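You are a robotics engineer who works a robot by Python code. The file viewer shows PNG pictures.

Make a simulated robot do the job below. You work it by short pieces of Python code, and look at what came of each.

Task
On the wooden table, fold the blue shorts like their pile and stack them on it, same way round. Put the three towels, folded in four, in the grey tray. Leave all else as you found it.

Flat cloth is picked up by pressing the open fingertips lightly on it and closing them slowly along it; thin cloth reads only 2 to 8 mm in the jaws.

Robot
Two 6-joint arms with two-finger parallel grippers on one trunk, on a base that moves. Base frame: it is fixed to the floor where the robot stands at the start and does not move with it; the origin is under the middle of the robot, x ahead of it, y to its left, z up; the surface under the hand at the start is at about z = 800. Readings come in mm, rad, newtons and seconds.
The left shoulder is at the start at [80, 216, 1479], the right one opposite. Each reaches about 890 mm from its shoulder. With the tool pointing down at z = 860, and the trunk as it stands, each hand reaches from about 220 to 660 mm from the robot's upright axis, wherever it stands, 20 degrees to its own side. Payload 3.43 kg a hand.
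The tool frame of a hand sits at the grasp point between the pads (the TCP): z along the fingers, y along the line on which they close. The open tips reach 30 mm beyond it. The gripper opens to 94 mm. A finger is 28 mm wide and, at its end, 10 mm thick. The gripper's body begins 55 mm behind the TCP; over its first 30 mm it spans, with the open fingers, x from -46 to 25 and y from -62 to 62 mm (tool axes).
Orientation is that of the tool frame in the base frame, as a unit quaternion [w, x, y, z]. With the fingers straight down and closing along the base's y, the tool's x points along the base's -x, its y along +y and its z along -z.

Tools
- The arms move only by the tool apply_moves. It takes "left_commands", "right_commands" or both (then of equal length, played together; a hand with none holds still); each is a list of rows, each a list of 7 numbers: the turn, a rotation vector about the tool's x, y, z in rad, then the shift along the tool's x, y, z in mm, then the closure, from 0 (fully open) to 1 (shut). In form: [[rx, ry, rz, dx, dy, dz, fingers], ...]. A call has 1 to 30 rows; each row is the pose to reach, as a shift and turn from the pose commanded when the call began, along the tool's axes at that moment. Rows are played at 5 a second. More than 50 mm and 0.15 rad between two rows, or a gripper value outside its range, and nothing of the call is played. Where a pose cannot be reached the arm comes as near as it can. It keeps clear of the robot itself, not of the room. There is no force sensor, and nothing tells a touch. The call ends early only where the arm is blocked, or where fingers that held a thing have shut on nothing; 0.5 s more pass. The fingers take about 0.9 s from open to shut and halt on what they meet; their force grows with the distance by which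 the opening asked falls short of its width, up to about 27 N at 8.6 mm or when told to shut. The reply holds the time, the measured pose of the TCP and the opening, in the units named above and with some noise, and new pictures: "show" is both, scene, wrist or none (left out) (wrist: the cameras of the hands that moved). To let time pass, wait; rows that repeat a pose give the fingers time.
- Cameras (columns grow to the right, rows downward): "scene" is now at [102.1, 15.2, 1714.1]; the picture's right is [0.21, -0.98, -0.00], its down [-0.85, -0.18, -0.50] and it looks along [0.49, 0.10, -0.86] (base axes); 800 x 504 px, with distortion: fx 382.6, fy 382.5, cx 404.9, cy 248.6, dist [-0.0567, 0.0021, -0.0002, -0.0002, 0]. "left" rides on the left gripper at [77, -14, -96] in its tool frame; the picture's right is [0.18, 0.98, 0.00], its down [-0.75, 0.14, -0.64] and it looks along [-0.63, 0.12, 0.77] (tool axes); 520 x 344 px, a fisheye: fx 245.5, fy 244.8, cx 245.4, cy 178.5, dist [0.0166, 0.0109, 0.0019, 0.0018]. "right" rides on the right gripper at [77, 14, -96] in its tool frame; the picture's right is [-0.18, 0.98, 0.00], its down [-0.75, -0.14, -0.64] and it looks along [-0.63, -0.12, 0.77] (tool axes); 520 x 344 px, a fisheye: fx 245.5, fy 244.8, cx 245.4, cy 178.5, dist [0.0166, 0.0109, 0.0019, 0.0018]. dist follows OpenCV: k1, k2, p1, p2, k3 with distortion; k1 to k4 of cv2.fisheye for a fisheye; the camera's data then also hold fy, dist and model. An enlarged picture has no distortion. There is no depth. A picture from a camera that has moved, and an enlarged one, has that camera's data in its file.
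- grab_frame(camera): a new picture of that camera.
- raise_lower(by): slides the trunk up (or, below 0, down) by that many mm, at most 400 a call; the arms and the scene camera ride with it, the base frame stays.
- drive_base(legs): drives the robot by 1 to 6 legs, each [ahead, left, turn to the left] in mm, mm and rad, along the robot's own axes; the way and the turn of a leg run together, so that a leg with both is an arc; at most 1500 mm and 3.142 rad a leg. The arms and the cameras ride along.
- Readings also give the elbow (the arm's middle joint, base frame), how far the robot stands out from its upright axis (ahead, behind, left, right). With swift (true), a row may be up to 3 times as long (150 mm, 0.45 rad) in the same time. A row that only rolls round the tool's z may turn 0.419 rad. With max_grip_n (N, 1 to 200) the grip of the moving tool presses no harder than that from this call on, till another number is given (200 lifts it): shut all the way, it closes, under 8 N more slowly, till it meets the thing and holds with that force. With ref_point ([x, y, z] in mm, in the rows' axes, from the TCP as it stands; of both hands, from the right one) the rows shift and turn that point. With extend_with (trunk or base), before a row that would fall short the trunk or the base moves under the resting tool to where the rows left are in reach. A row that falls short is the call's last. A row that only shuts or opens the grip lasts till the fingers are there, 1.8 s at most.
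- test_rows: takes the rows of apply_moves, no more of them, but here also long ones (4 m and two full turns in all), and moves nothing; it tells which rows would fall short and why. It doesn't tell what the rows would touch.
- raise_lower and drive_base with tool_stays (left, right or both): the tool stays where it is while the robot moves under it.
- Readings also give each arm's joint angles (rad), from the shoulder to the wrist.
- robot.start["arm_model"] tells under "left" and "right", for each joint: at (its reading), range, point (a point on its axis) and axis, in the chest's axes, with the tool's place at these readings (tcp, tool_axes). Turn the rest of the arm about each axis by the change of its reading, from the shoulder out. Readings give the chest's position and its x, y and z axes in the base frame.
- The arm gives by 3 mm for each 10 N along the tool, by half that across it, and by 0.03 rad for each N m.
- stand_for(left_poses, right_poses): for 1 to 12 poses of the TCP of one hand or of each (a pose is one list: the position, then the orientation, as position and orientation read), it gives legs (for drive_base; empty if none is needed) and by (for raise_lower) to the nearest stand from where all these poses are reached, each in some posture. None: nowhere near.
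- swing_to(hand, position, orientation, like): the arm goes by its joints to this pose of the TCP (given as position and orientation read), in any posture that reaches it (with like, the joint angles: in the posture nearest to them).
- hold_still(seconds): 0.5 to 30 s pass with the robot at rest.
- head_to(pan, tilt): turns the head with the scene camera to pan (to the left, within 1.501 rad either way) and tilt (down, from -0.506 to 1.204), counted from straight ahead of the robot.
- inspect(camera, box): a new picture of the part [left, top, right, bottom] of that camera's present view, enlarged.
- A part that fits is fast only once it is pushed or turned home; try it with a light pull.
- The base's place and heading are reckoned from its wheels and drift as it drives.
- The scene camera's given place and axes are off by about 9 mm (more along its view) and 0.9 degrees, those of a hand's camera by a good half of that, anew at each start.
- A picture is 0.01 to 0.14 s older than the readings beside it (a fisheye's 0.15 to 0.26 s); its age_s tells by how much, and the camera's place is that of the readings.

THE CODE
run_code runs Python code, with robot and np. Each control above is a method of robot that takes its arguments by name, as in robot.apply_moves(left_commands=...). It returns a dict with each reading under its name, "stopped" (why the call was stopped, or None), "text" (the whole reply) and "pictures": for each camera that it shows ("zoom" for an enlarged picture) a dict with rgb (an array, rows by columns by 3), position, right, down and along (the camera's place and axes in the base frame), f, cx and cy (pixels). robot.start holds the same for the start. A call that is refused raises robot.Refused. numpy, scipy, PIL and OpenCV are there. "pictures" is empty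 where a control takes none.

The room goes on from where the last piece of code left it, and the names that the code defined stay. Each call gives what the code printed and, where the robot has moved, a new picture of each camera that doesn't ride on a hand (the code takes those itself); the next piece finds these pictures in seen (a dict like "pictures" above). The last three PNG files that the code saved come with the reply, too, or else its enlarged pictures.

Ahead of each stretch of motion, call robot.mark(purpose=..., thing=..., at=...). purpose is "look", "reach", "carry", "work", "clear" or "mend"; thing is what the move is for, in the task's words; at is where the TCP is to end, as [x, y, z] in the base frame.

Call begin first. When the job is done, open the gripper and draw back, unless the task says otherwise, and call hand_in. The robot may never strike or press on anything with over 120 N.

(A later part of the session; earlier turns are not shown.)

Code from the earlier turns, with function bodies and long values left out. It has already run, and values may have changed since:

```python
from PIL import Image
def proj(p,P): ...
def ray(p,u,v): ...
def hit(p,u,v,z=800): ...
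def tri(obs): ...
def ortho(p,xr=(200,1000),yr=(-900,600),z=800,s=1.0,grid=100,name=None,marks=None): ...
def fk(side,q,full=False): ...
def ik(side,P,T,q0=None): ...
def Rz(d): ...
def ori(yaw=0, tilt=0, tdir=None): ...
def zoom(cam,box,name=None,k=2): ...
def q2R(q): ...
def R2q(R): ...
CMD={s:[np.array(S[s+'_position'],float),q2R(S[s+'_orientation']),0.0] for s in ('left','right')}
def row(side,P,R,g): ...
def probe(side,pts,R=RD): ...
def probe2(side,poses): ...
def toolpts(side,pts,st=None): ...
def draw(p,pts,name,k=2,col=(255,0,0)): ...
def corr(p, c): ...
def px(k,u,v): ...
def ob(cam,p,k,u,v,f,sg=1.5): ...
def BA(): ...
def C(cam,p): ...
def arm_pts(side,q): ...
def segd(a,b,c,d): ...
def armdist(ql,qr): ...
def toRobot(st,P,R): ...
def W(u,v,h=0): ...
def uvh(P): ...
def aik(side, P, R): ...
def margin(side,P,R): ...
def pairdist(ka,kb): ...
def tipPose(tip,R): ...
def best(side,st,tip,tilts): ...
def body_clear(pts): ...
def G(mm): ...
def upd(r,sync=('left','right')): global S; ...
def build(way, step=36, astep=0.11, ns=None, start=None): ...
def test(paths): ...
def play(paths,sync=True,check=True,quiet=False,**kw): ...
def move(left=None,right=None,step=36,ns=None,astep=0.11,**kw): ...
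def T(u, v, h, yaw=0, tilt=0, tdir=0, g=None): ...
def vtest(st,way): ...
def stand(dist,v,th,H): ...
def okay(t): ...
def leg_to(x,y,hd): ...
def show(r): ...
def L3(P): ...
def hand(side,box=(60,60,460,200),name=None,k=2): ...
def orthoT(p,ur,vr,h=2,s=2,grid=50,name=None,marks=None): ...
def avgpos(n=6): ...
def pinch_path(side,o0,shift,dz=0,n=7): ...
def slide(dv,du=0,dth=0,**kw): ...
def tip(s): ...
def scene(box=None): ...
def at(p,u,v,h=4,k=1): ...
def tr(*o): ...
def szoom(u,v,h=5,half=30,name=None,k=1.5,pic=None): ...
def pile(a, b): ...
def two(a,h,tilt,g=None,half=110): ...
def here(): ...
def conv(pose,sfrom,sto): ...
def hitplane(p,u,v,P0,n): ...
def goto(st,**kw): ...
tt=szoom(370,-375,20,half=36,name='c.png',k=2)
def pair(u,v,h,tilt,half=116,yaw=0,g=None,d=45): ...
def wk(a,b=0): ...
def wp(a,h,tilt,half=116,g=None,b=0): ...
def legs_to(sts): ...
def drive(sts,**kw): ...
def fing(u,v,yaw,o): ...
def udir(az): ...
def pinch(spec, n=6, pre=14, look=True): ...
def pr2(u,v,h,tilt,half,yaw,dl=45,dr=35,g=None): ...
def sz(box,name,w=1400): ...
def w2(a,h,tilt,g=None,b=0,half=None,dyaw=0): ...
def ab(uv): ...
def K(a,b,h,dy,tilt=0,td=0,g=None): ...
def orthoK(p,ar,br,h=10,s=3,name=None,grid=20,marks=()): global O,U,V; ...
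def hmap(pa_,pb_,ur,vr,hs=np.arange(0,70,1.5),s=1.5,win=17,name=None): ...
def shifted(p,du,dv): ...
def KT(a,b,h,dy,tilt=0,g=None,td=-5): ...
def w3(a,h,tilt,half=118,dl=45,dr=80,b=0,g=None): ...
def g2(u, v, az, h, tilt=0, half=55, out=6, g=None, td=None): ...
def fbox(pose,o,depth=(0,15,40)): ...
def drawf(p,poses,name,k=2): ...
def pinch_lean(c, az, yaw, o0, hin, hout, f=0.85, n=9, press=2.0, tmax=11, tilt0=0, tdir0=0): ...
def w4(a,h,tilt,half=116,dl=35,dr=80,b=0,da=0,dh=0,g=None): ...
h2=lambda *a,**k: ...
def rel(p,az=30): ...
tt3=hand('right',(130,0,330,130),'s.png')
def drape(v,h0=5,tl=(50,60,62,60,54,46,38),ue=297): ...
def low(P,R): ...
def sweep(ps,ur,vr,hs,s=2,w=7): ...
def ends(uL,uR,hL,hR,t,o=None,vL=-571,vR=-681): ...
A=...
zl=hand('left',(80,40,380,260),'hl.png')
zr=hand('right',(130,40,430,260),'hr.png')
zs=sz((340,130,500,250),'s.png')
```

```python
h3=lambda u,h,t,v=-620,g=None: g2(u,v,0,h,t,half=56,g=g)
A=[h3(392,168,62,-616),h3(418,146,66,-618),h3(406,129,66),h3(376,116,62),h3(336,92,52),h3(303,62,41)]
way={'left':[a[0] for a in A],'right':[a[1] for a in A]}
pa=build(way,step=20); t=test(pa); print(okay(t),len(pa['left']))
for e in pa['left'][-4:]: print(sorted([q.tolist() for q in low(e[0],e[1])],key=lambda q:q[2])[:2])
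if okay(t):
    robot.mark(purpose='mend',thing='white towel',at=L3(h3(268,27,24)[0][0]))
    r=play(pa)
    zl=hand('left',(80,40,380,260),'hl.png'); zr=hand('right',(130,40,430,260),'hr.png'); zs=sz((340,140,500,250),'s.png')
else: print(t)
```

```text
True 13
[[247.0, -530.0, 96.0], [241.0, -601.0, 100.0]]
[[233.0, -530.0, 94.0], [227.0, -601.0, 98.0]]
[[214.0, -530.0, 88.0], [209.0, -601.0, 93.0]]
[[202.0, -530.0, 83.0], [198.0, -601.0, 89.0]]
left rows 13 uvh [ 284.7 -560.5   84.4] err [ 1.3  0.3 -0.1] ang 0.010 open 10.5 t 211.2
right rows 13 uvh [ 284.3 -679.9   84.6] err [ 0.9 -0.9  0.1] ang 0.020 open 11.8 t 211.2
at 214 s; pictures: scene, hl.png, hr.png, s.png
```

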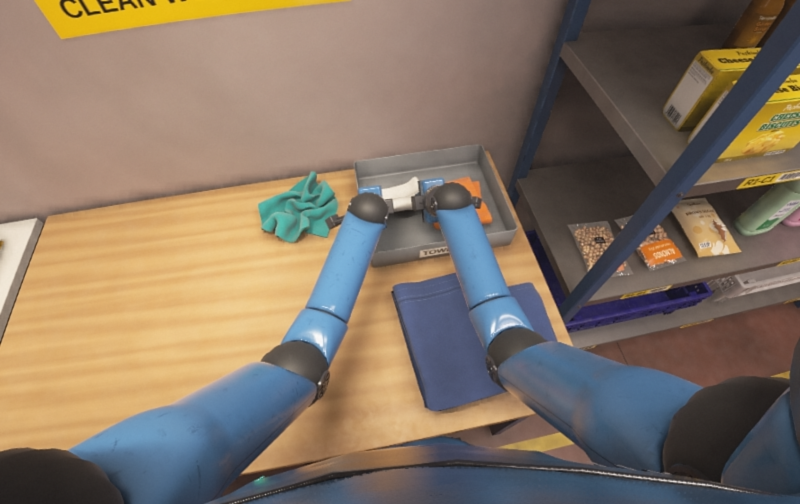

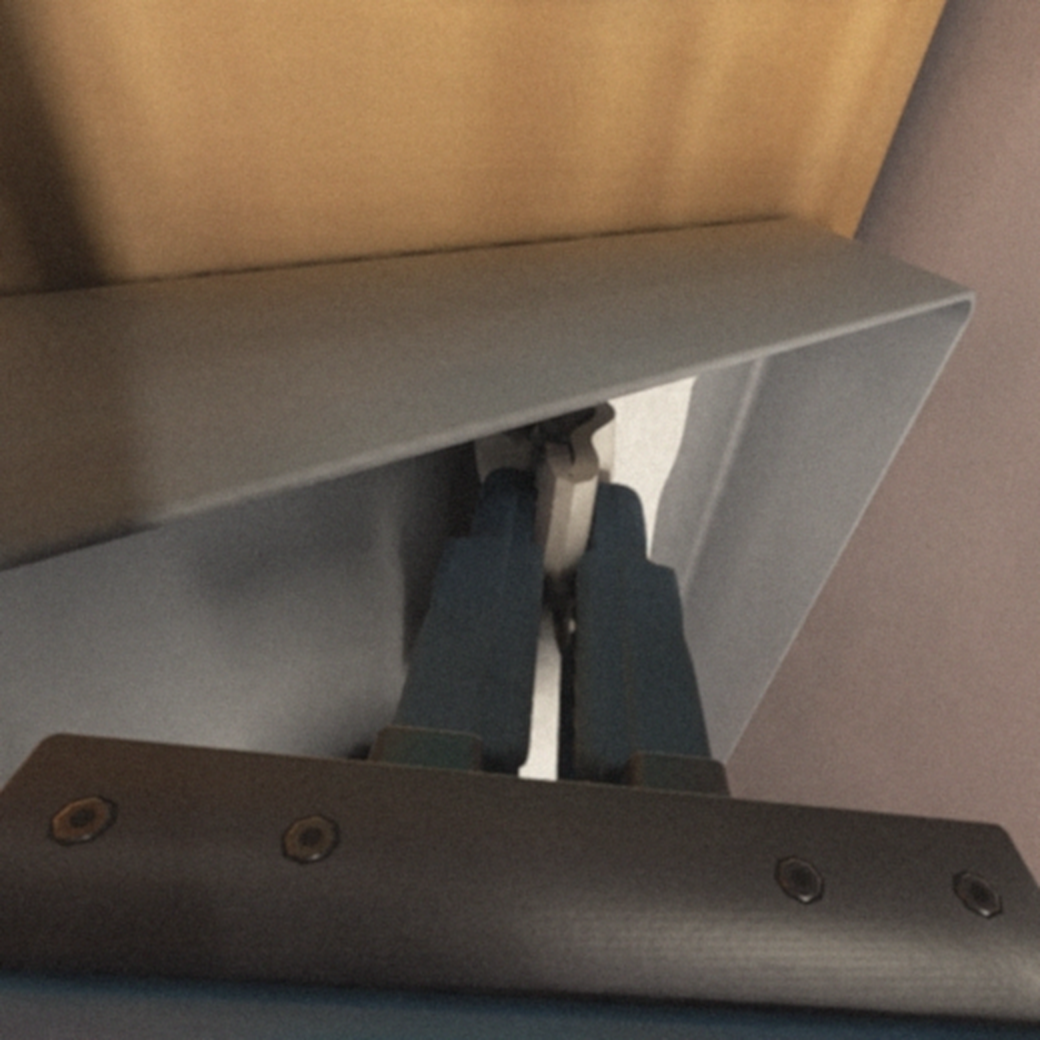

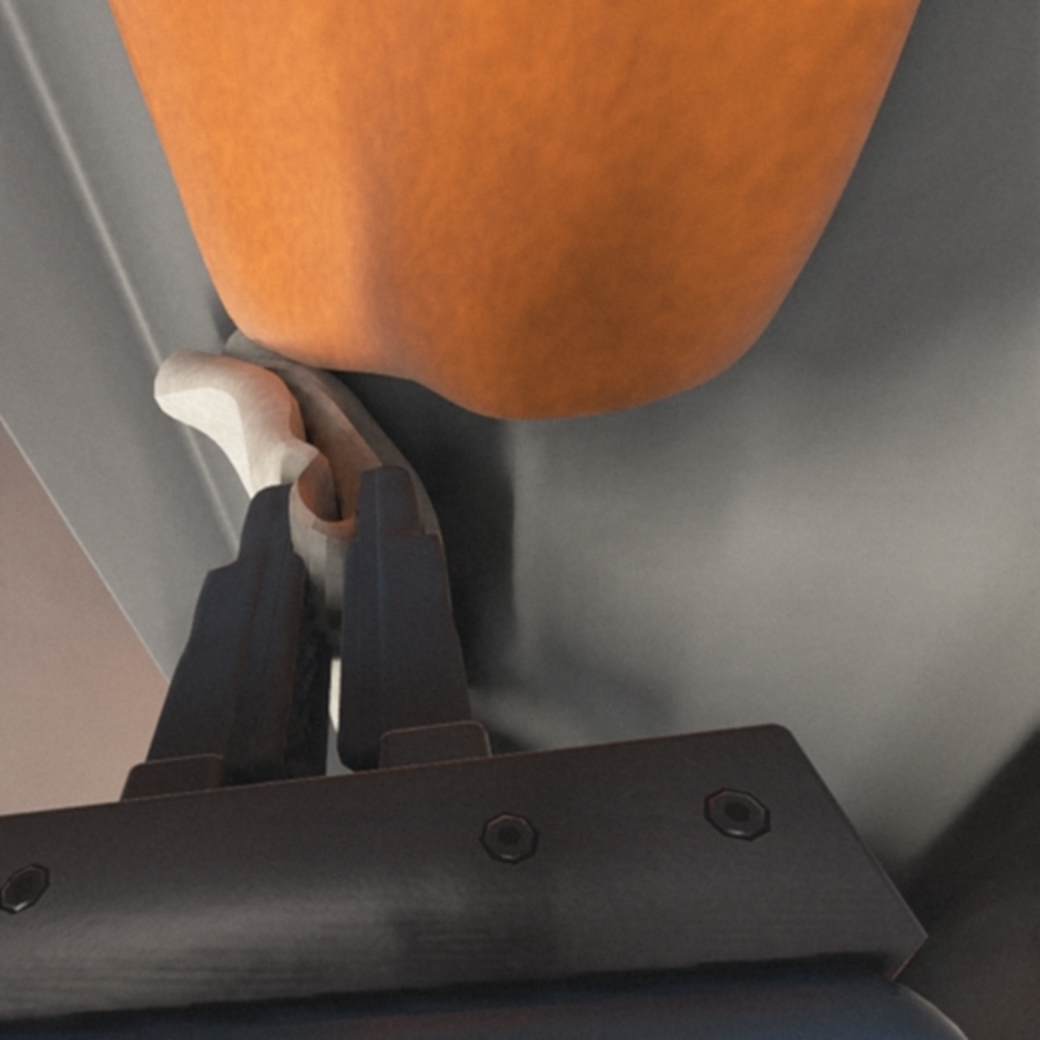

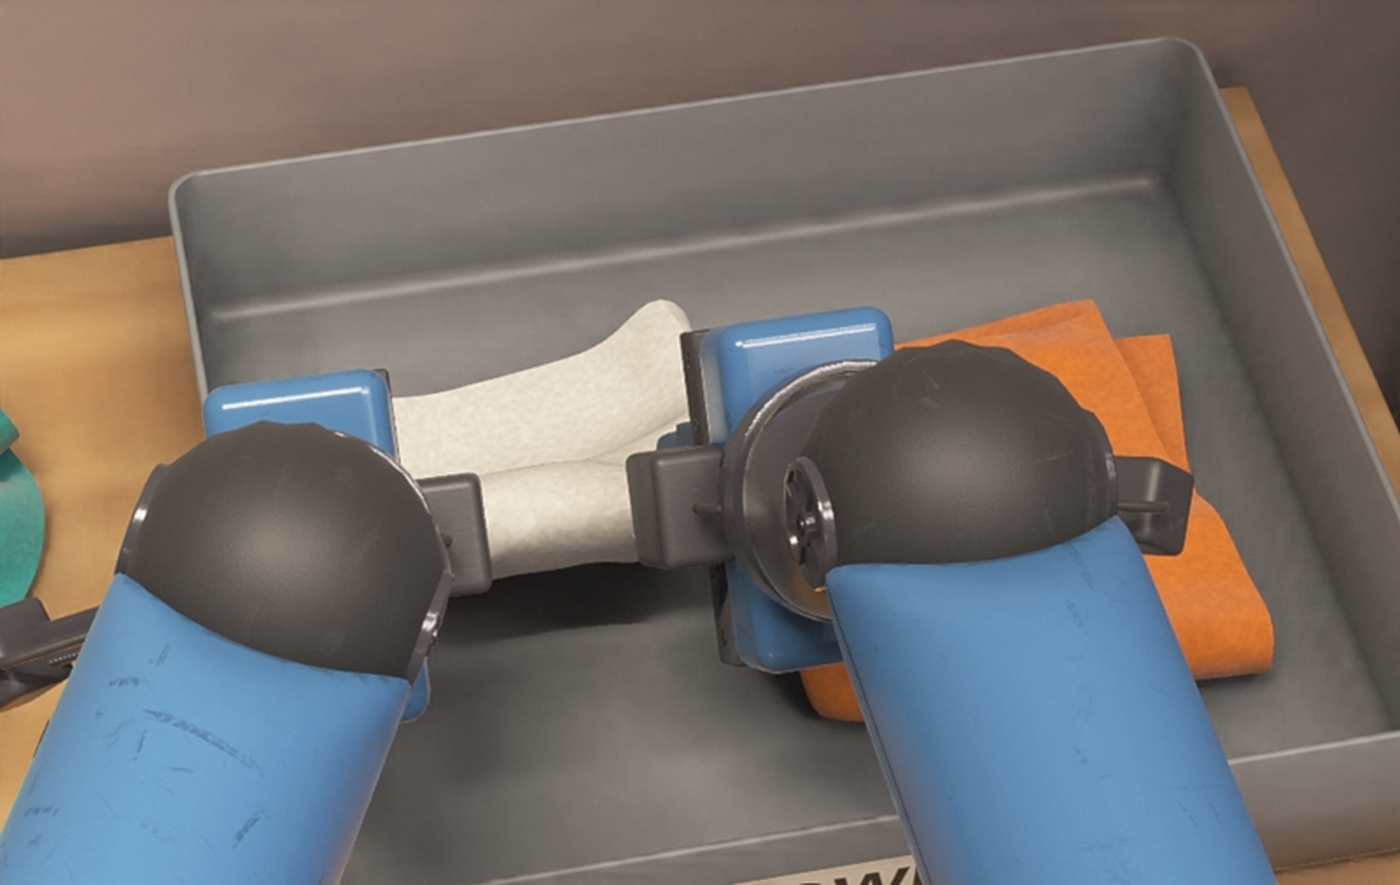

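```python
A=[h3(284,42,33),h3(266,25,23)]
way={'left':[a[0] for a in A],'right':[a[1] for a in A]}
r=move(**way,step=16)
A=[h3(253,29,22,g=G(54)),h3(247,60,22,g=G(64)),g2(225,-610,0,115,30,half=66)]
way={'left':[a[0] for a in A],'right':[a[1] for a in A]}
robot.mark(purpose='clear',thing='white towel',at=L3(A[-1][0][0]))
r=move(**way,step=28,ns=[4,0,0])
zl=hand('left',(100,20,400,240),'hl.png'); zr=hand('right',(100,20,400,240),'hr.png'); zs=sz((340,140,500,250),'s.png')
```

```text
left rows 4 uvh [ 253.7 -559.7   53.4] err [-0.5  1.2  0.9] ang 0.010 open 10.5 t 218.8
right rows 4 uvh [ 254.7 -679.2   53.5] err [ 0.3 -0.1  1. ] ang 0.004 open 11.8 t 218.8
left rows 9 uvh [ 211.3 -541.1  140. ] err [ 1.2 -0.4 -0.8] ang 0.016 open 63.4 t 221.1
right rows 9 uvh [ 210.5 -680.9  139.7] err [ 0.2 -1.8 -1.1] ang 0.014 open 64.0 t 221.1
at 221 s; pictures: scene, hl.png, hr.png, s.png
```

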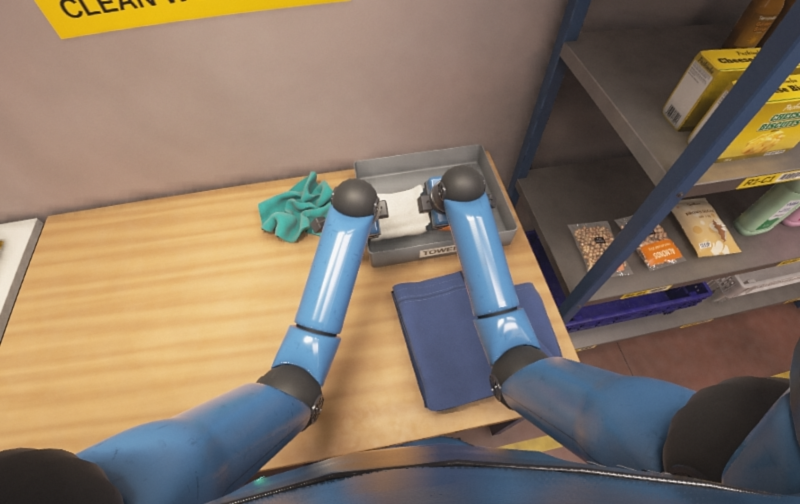

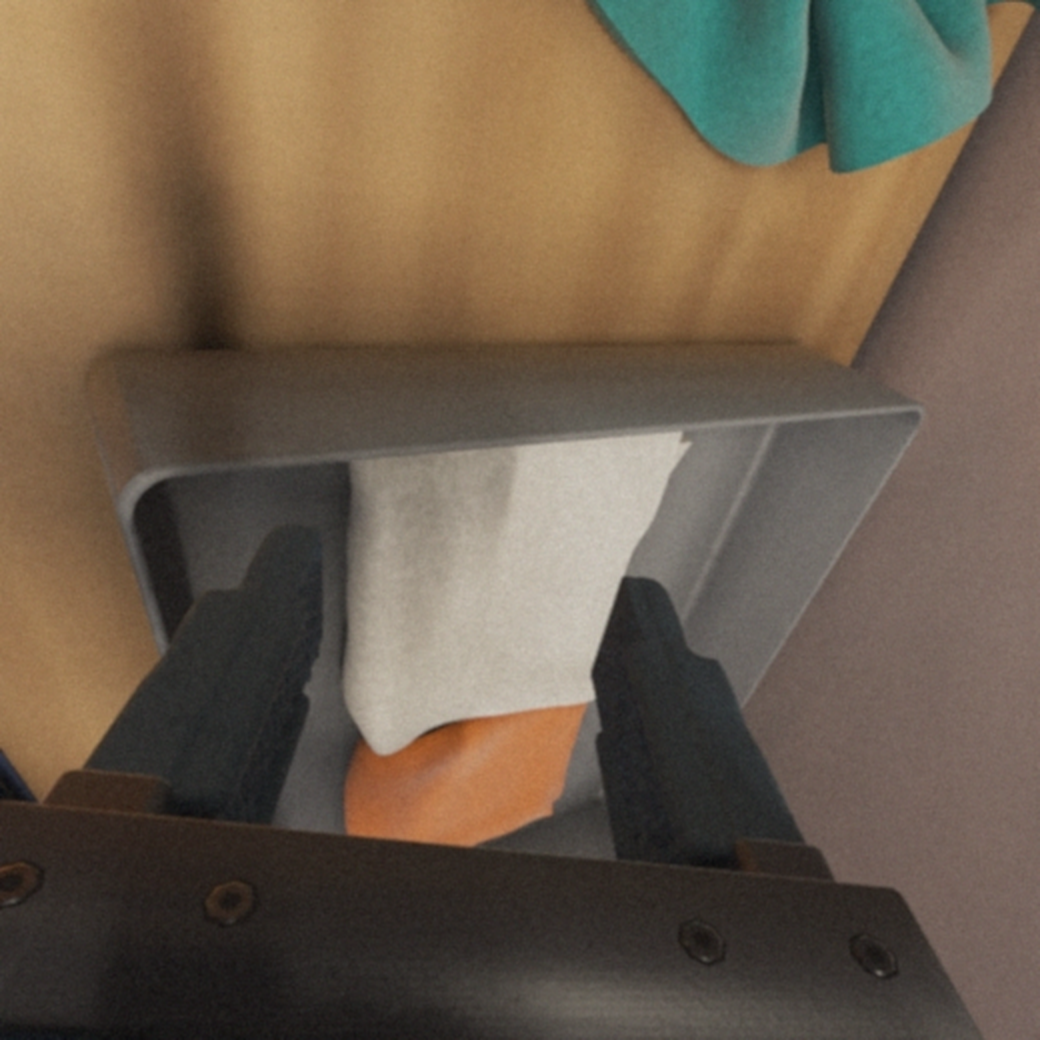

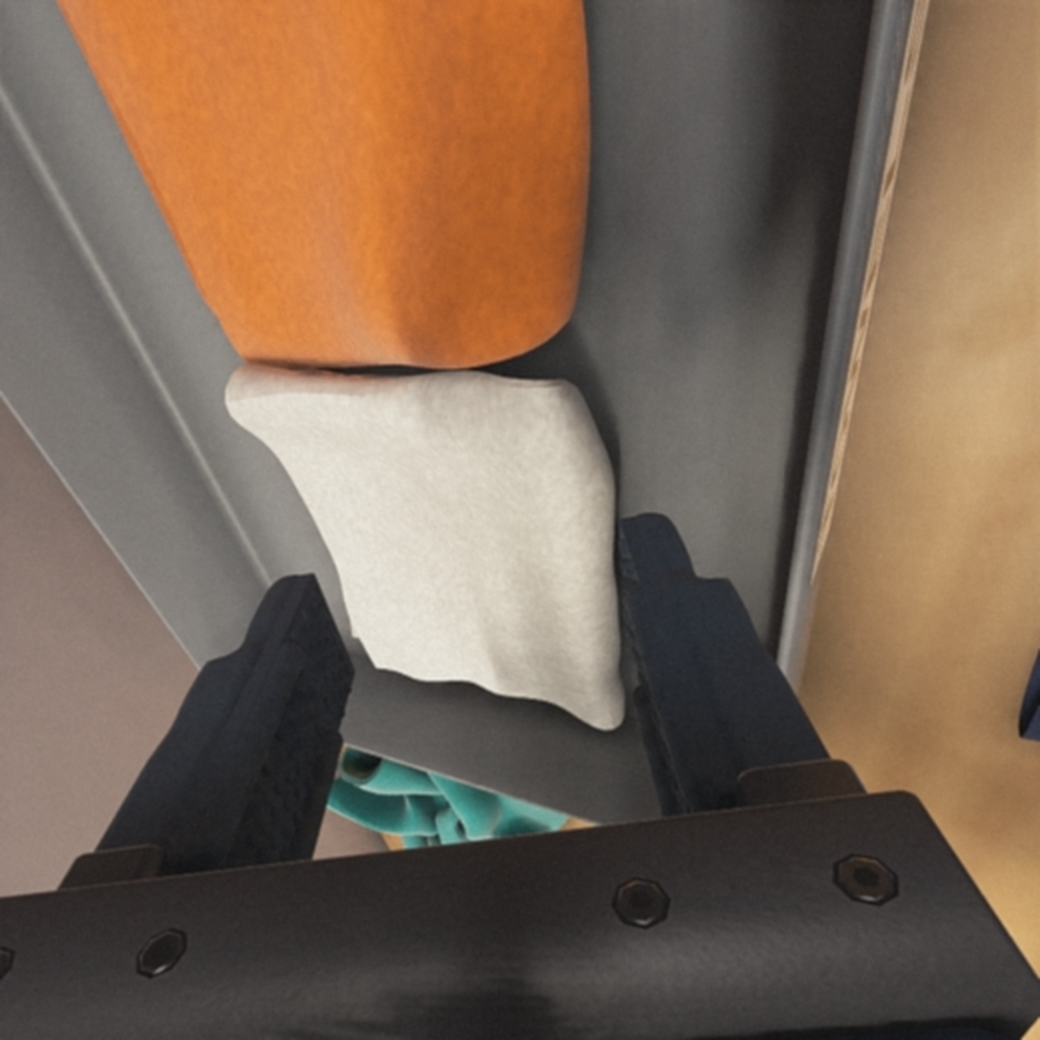

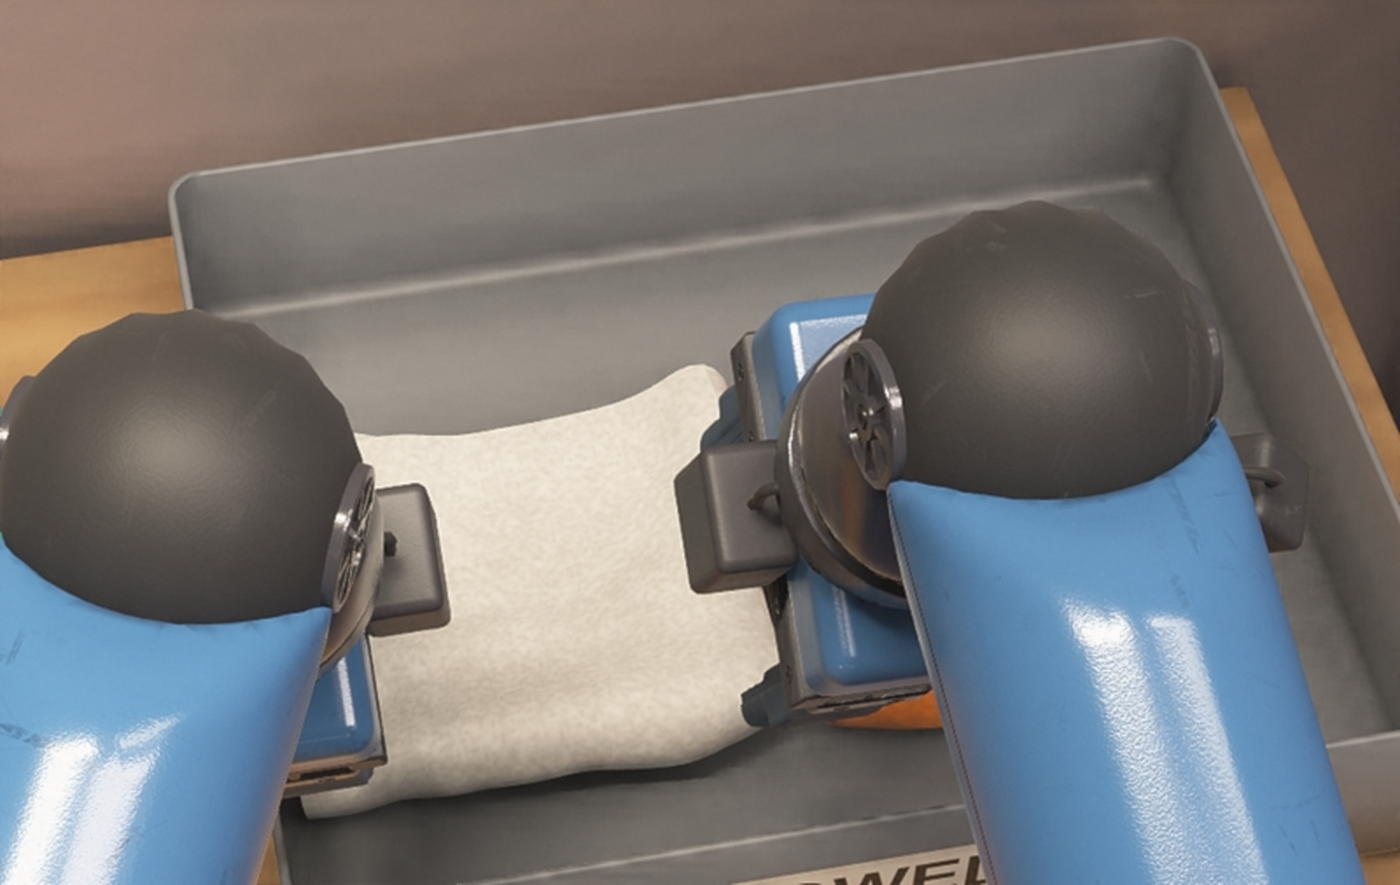

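```python
t4=sz((250,165,345,248),'s.png',1400)
t5=hand('left',(280,0,480,110),'hl.png')
print(t4['rgb'].shape)
Image.fromarray(tt['rgb']).resize((1400,int(1400*tt['rgb'].shape[0]/tt['rgb'].shape[1])),Image.LANCZOS).save('hr.png')
```

```text
(506, 800, 3)
at 221 s; pictures: s.png, hl.png, hr.png
```

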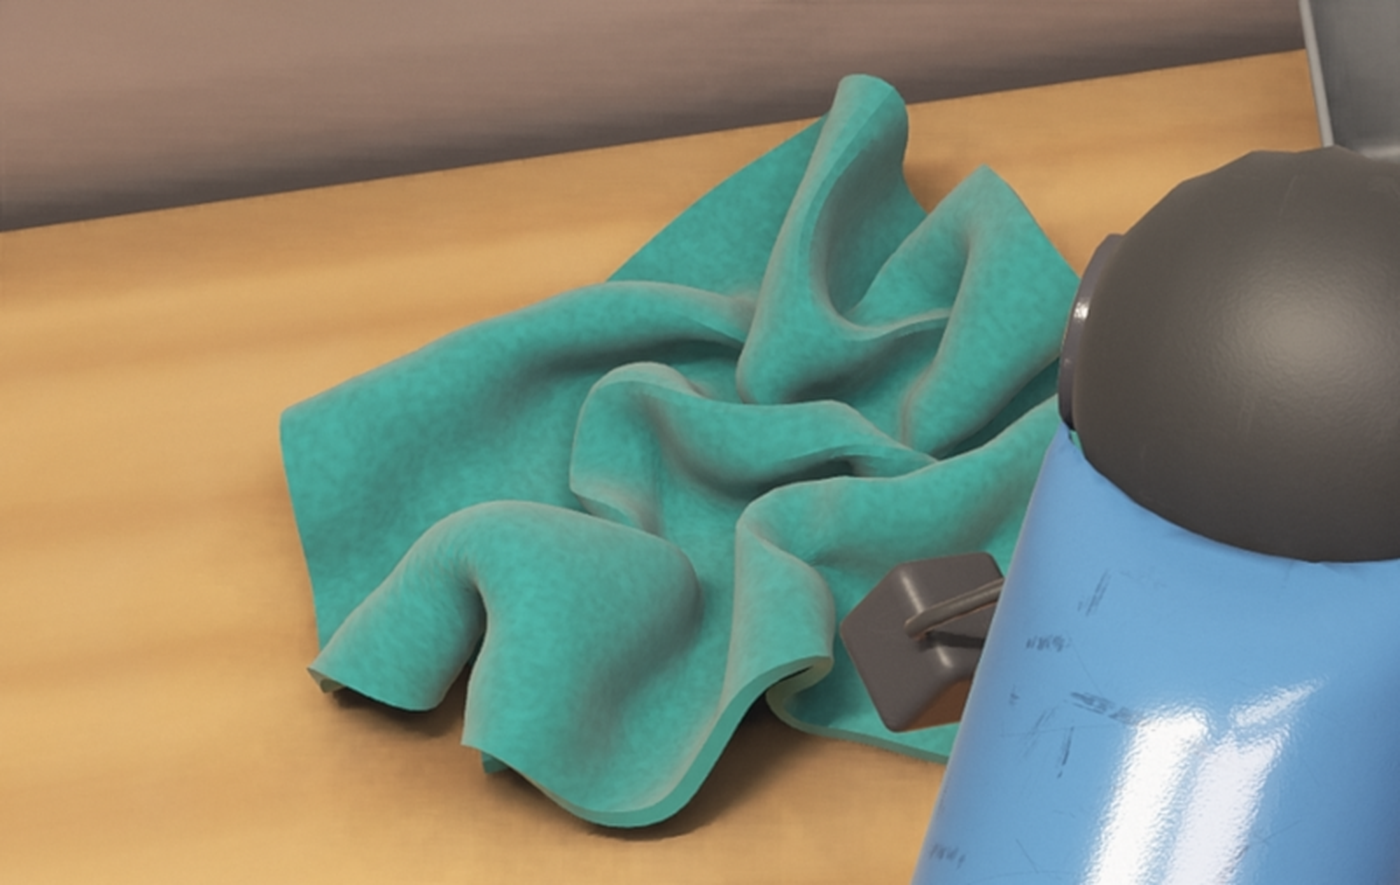

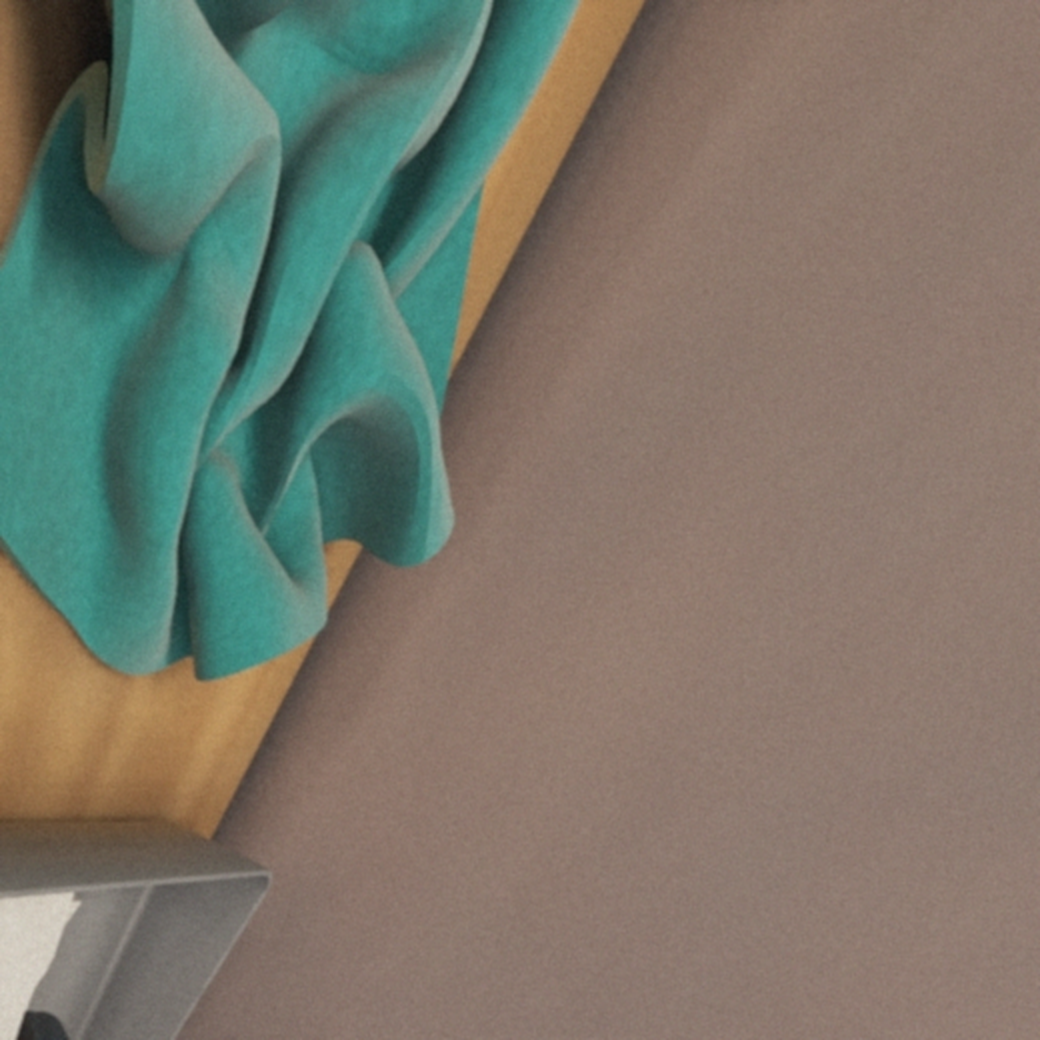

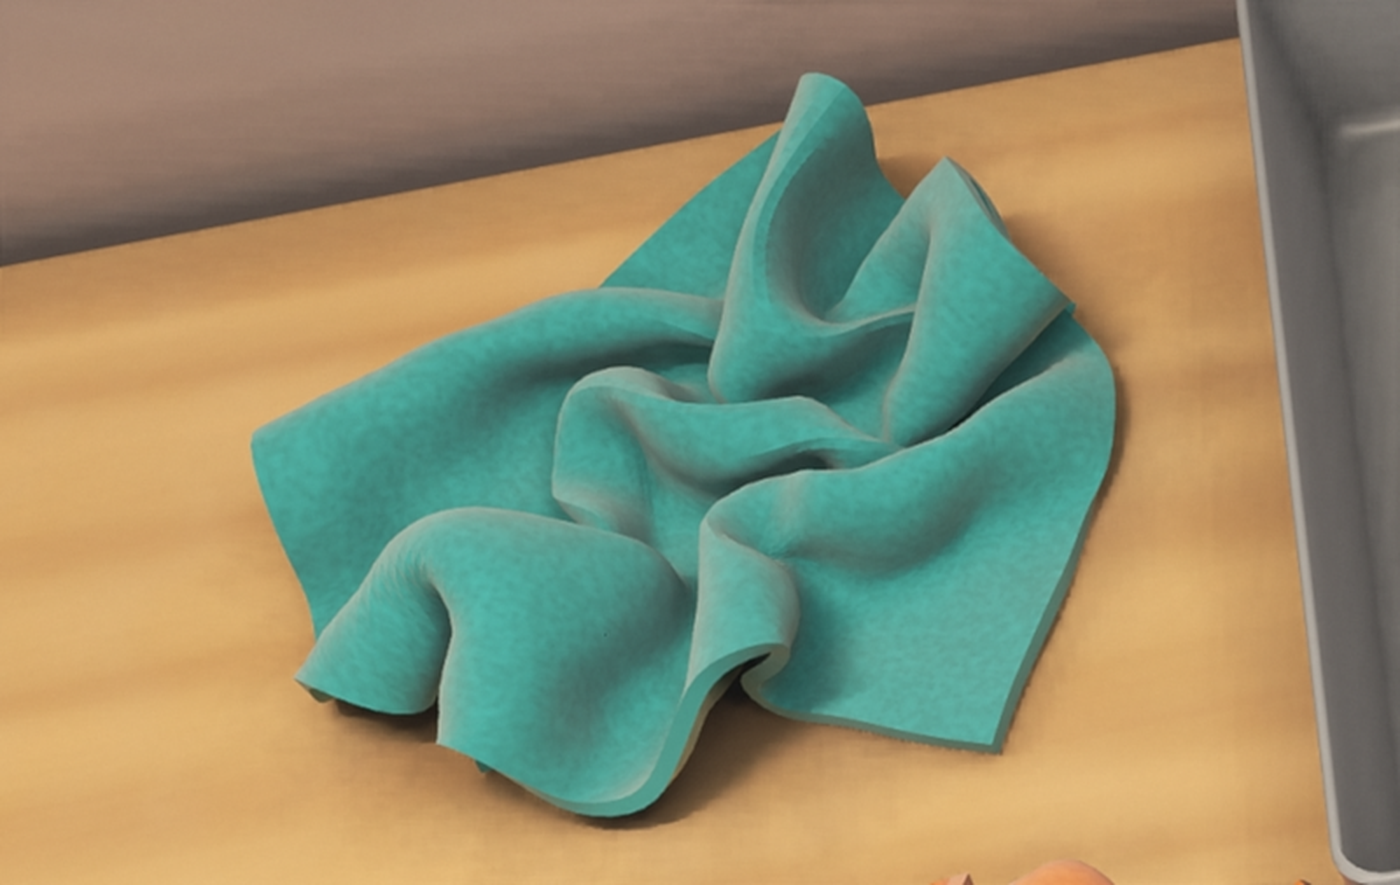

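```python
for q in [(1000,748),(780,712),(1110,460),(600,815),(440,745),(483,770),(420,712),(298,682),(325,698),(252,440)]:
    print(q,[at(tt,*q,h,1.75).tolist() for h in (4,20,35)])
print(tr((tt,1.75,440,745),(t4,1.75,463,744)),tr((tt,1.75,483,772),(t4,1.75,485,772)),tr((tt,1.75,297,681),(t4,1.75,307,668)))
print(tr((tt,1.75,440,745),(t4,1.75,463,744),(tt3,2,615,453)),tr((tt,1.75,297,681),(t4,1.75,307,668),(tt3,2,530,496)))
for v0,th in [(-330,0),(-360,0),(-330,4),(-380,-3)]:
    st=stand(176,v0,th,1360)
    print(v0,th,[vtest(st,{'right':[T(290,-424,3,115,t_,25)]})[:5] for t_ in (0,3,6,10)],[vtest(st,{'left':[T(295,-320,10,-20,t_,0)]})[:5] for t_ in (0,5,10,15,20,25)])
```

```text
(1000, 748) [[270.0, -437.0, 4.0], [257.0, -443.0, 20.0], [245.0, -448.0, 35.0]]
(780, 712) [[295.0, -383.0, 4.0], [281.0, -390.0, 20.0], [269.0, -396.0, 35.0]]
(1110, 460) [[355.0, -469.0, 4.0], [341.0, -474.0, 20.0], [328.0, -479.0, 35.0]]
(600, 815) [[274.0, -339.0, 4.0], [261.0, -346.0, 20.0], [249.0, -353.0, 35.0]]
(440, 745) [[305.0, -299.0, 4.0], [292.0, -307.0, 20.0], [279.0, -315.0, 35.0]]
(483, 770) [[295.0, -310.0, 4.0], [281.0, -318.0, 20.0], [269.0, -325.0, 35.0]]
(420, 712) [[317.0, -294.0, 4.0], [303.0, -302.0, 20.0], [290.0, -310.0, 35.0]]
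(298, 682) [[334.0, -264.0, 4.0], [320.0, -272.0, 20.0], [307.0, -280.0, 35.0]]
(325, 698) [[327.0, -271.0, 4.0], [313.0, -279.0, 20.0], [300.0, -287.0, 35.0]]
(252, 440) [[416.0, -250.0, 4.0], [401.0, -259.0, 20.0], [387.0, -267.0, 35.0]]
(array([ 299.1, -301.8,   10. ]), array([0.9, 0.9])) (array([ 310.4, -299.1,  -17.3]), array([1., 1.])) (array([ 337.2, -260.6,   -0.7]), array([0.9, 0.9]))
(array([ 280.8, -310.2,   33.1]), array([3.2, 2. , 1.2])) (array([ 315.6, -271.3,   25.3]), array([3.3, 2.2, 1.1]))
-330 0 ['right', 'right', 'every', 'every'] ['left ', 'left ', 'left ', 'every', 'every', 'every']
-360 0 ['right', 'right', 'right', 'every'] ['left ', 'left ', 'every', 'every', 'every', 'every']
-330 4 ['right', 'every', 'every', 'every'] ['left ', 'left ', 'left ', 'left ', 'every', 'left ']
-380 -3 ['right', 'right', 'right', 'right'] ['left ', 'every', 'every', 'every', 'every', 'every']
at 221 s; pictures: scene
```

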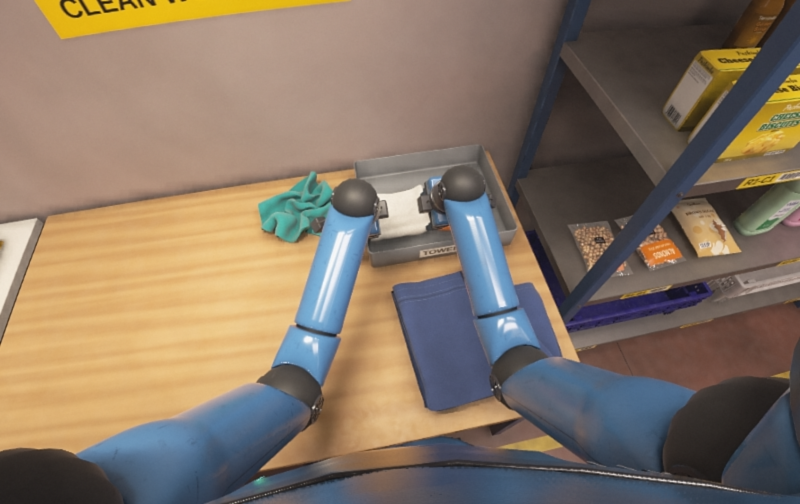

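```python
stT=stand(176,-335,2,1360)
robot.mark(purpose='reach',thing='teal towel',at=L3(T(290,-424,3,115,4,25)[0]))
r=drive([stT]); print(tip('left'),tip('right'))
zl=hand('left',(100,20,400,240),'hl.png'); zr=hand('right',(100,20,400,240),'hr.png'); zs=sz((340,130,500,250),'s.png')
```

```text
None base [-407. -330.] 2.0 H 1359.9 t 222.5
[ 222.61638882 -275.22294074  113.86469489] [ 237.77567739 -408.44505877  114.36150658]
at 223 s; pictures: scene, hl.png, hr.png, s.png
```

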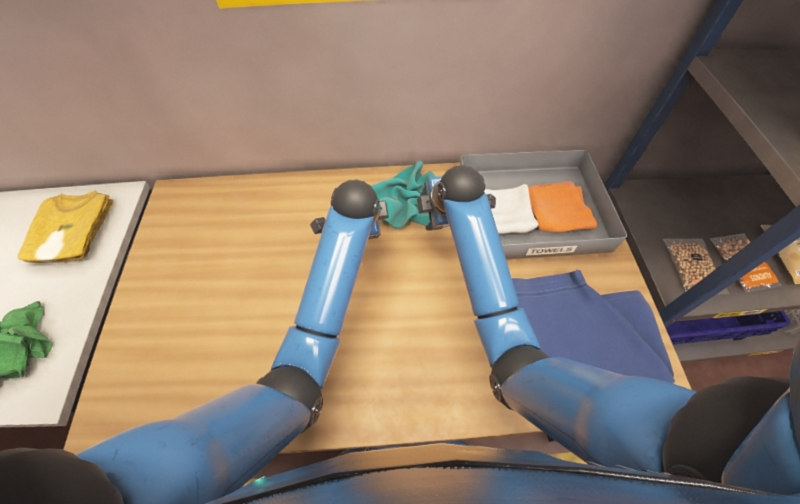

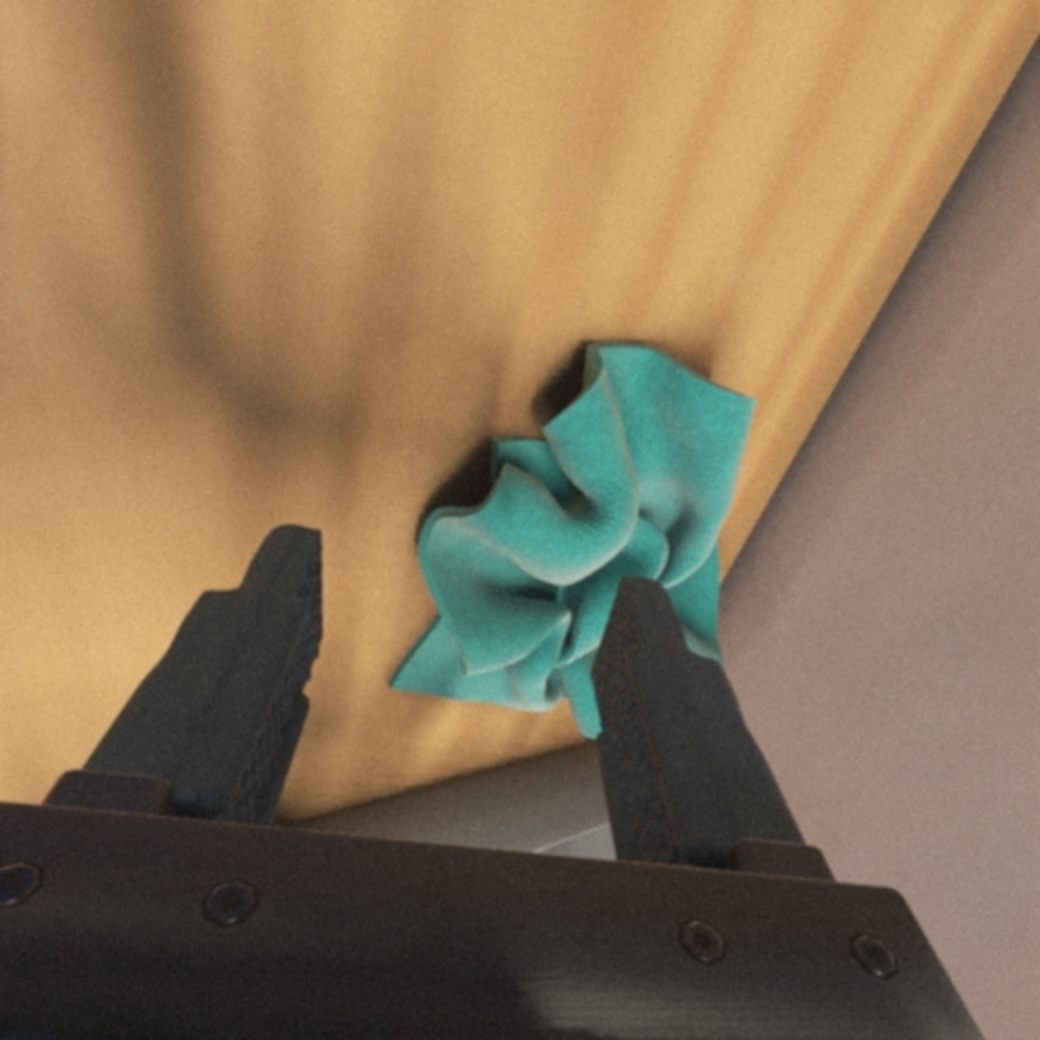

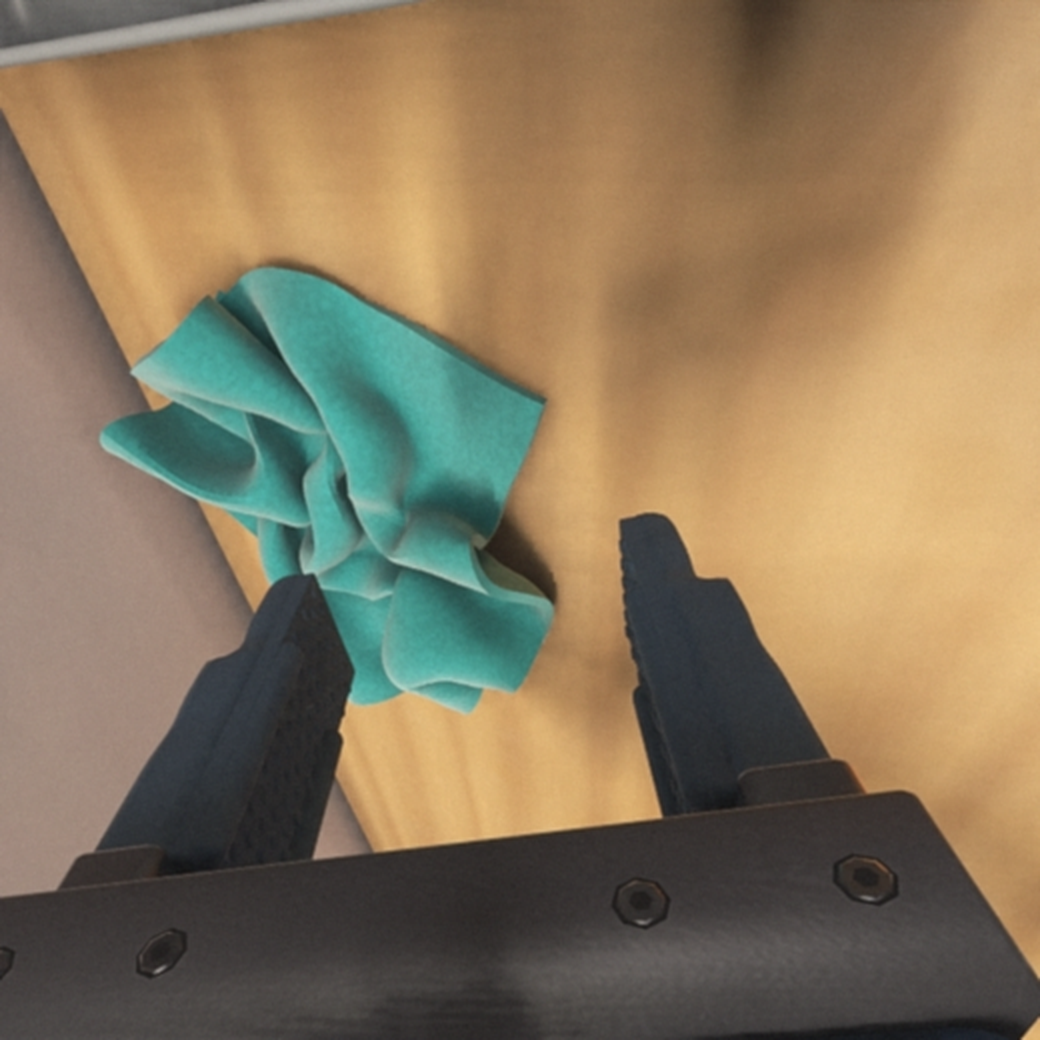

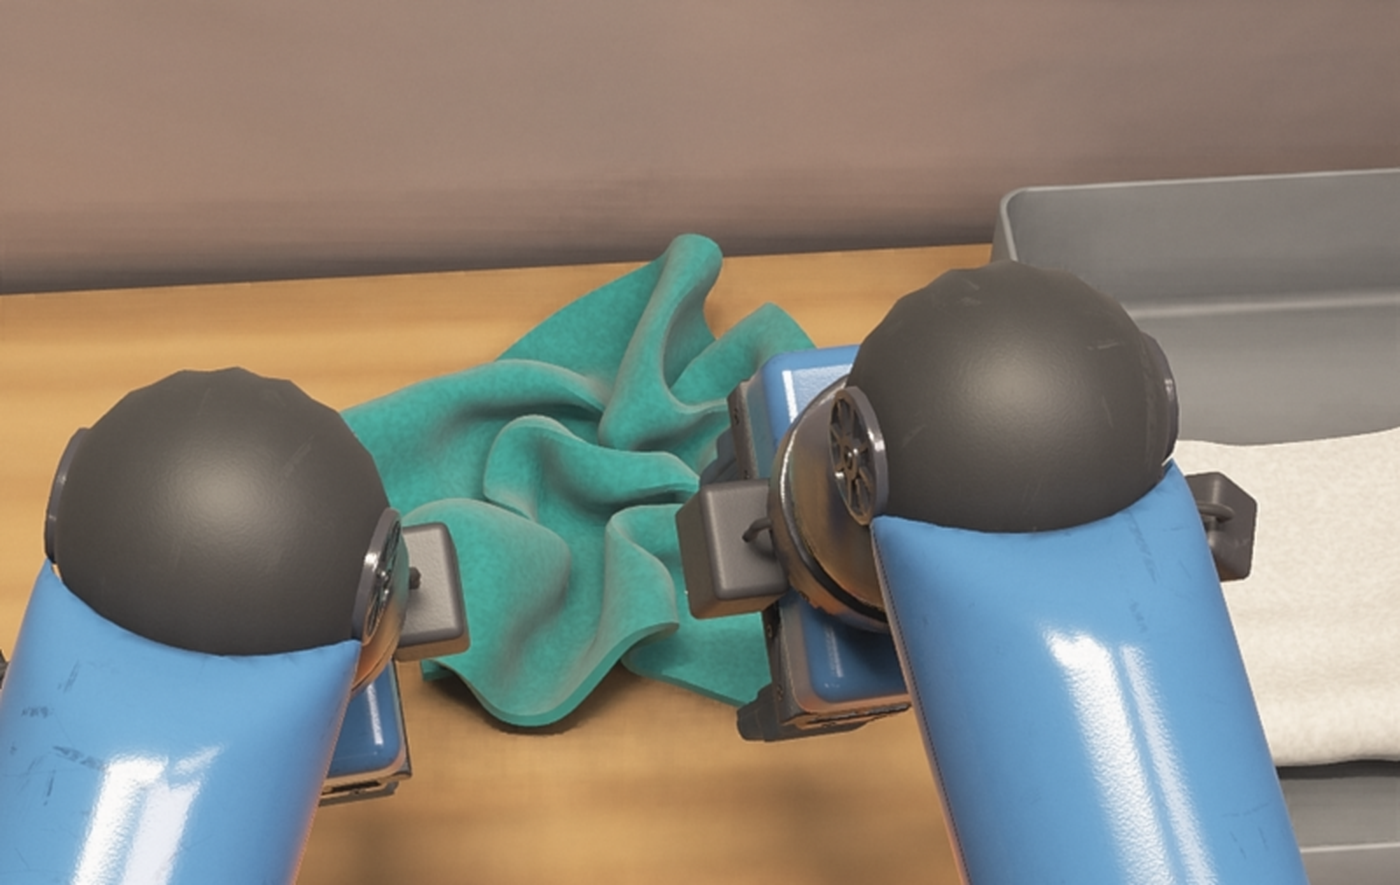

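```python
zl2=hand('left',(215,75,305,165),'hl.png'); zs2=sz((355,195,425,240),'s.png'); zr2=hand('right',(200,85,290,200),'hr.png')
print(at(zl,493,439,5,2),at(zl,590,343,5,2),at(zl,753,398,20,2),at(zr,545,402,5,2),at(zl,390,686,5,2))
```

```text
[ 293. -283.    5.] [ 324. -245.    5.] [ 409. -250.   20.] [ 272. -404.    5.] [ 273. -410.    5.]
at 223 s; pictures: hl.png, s.png, hr.png
```

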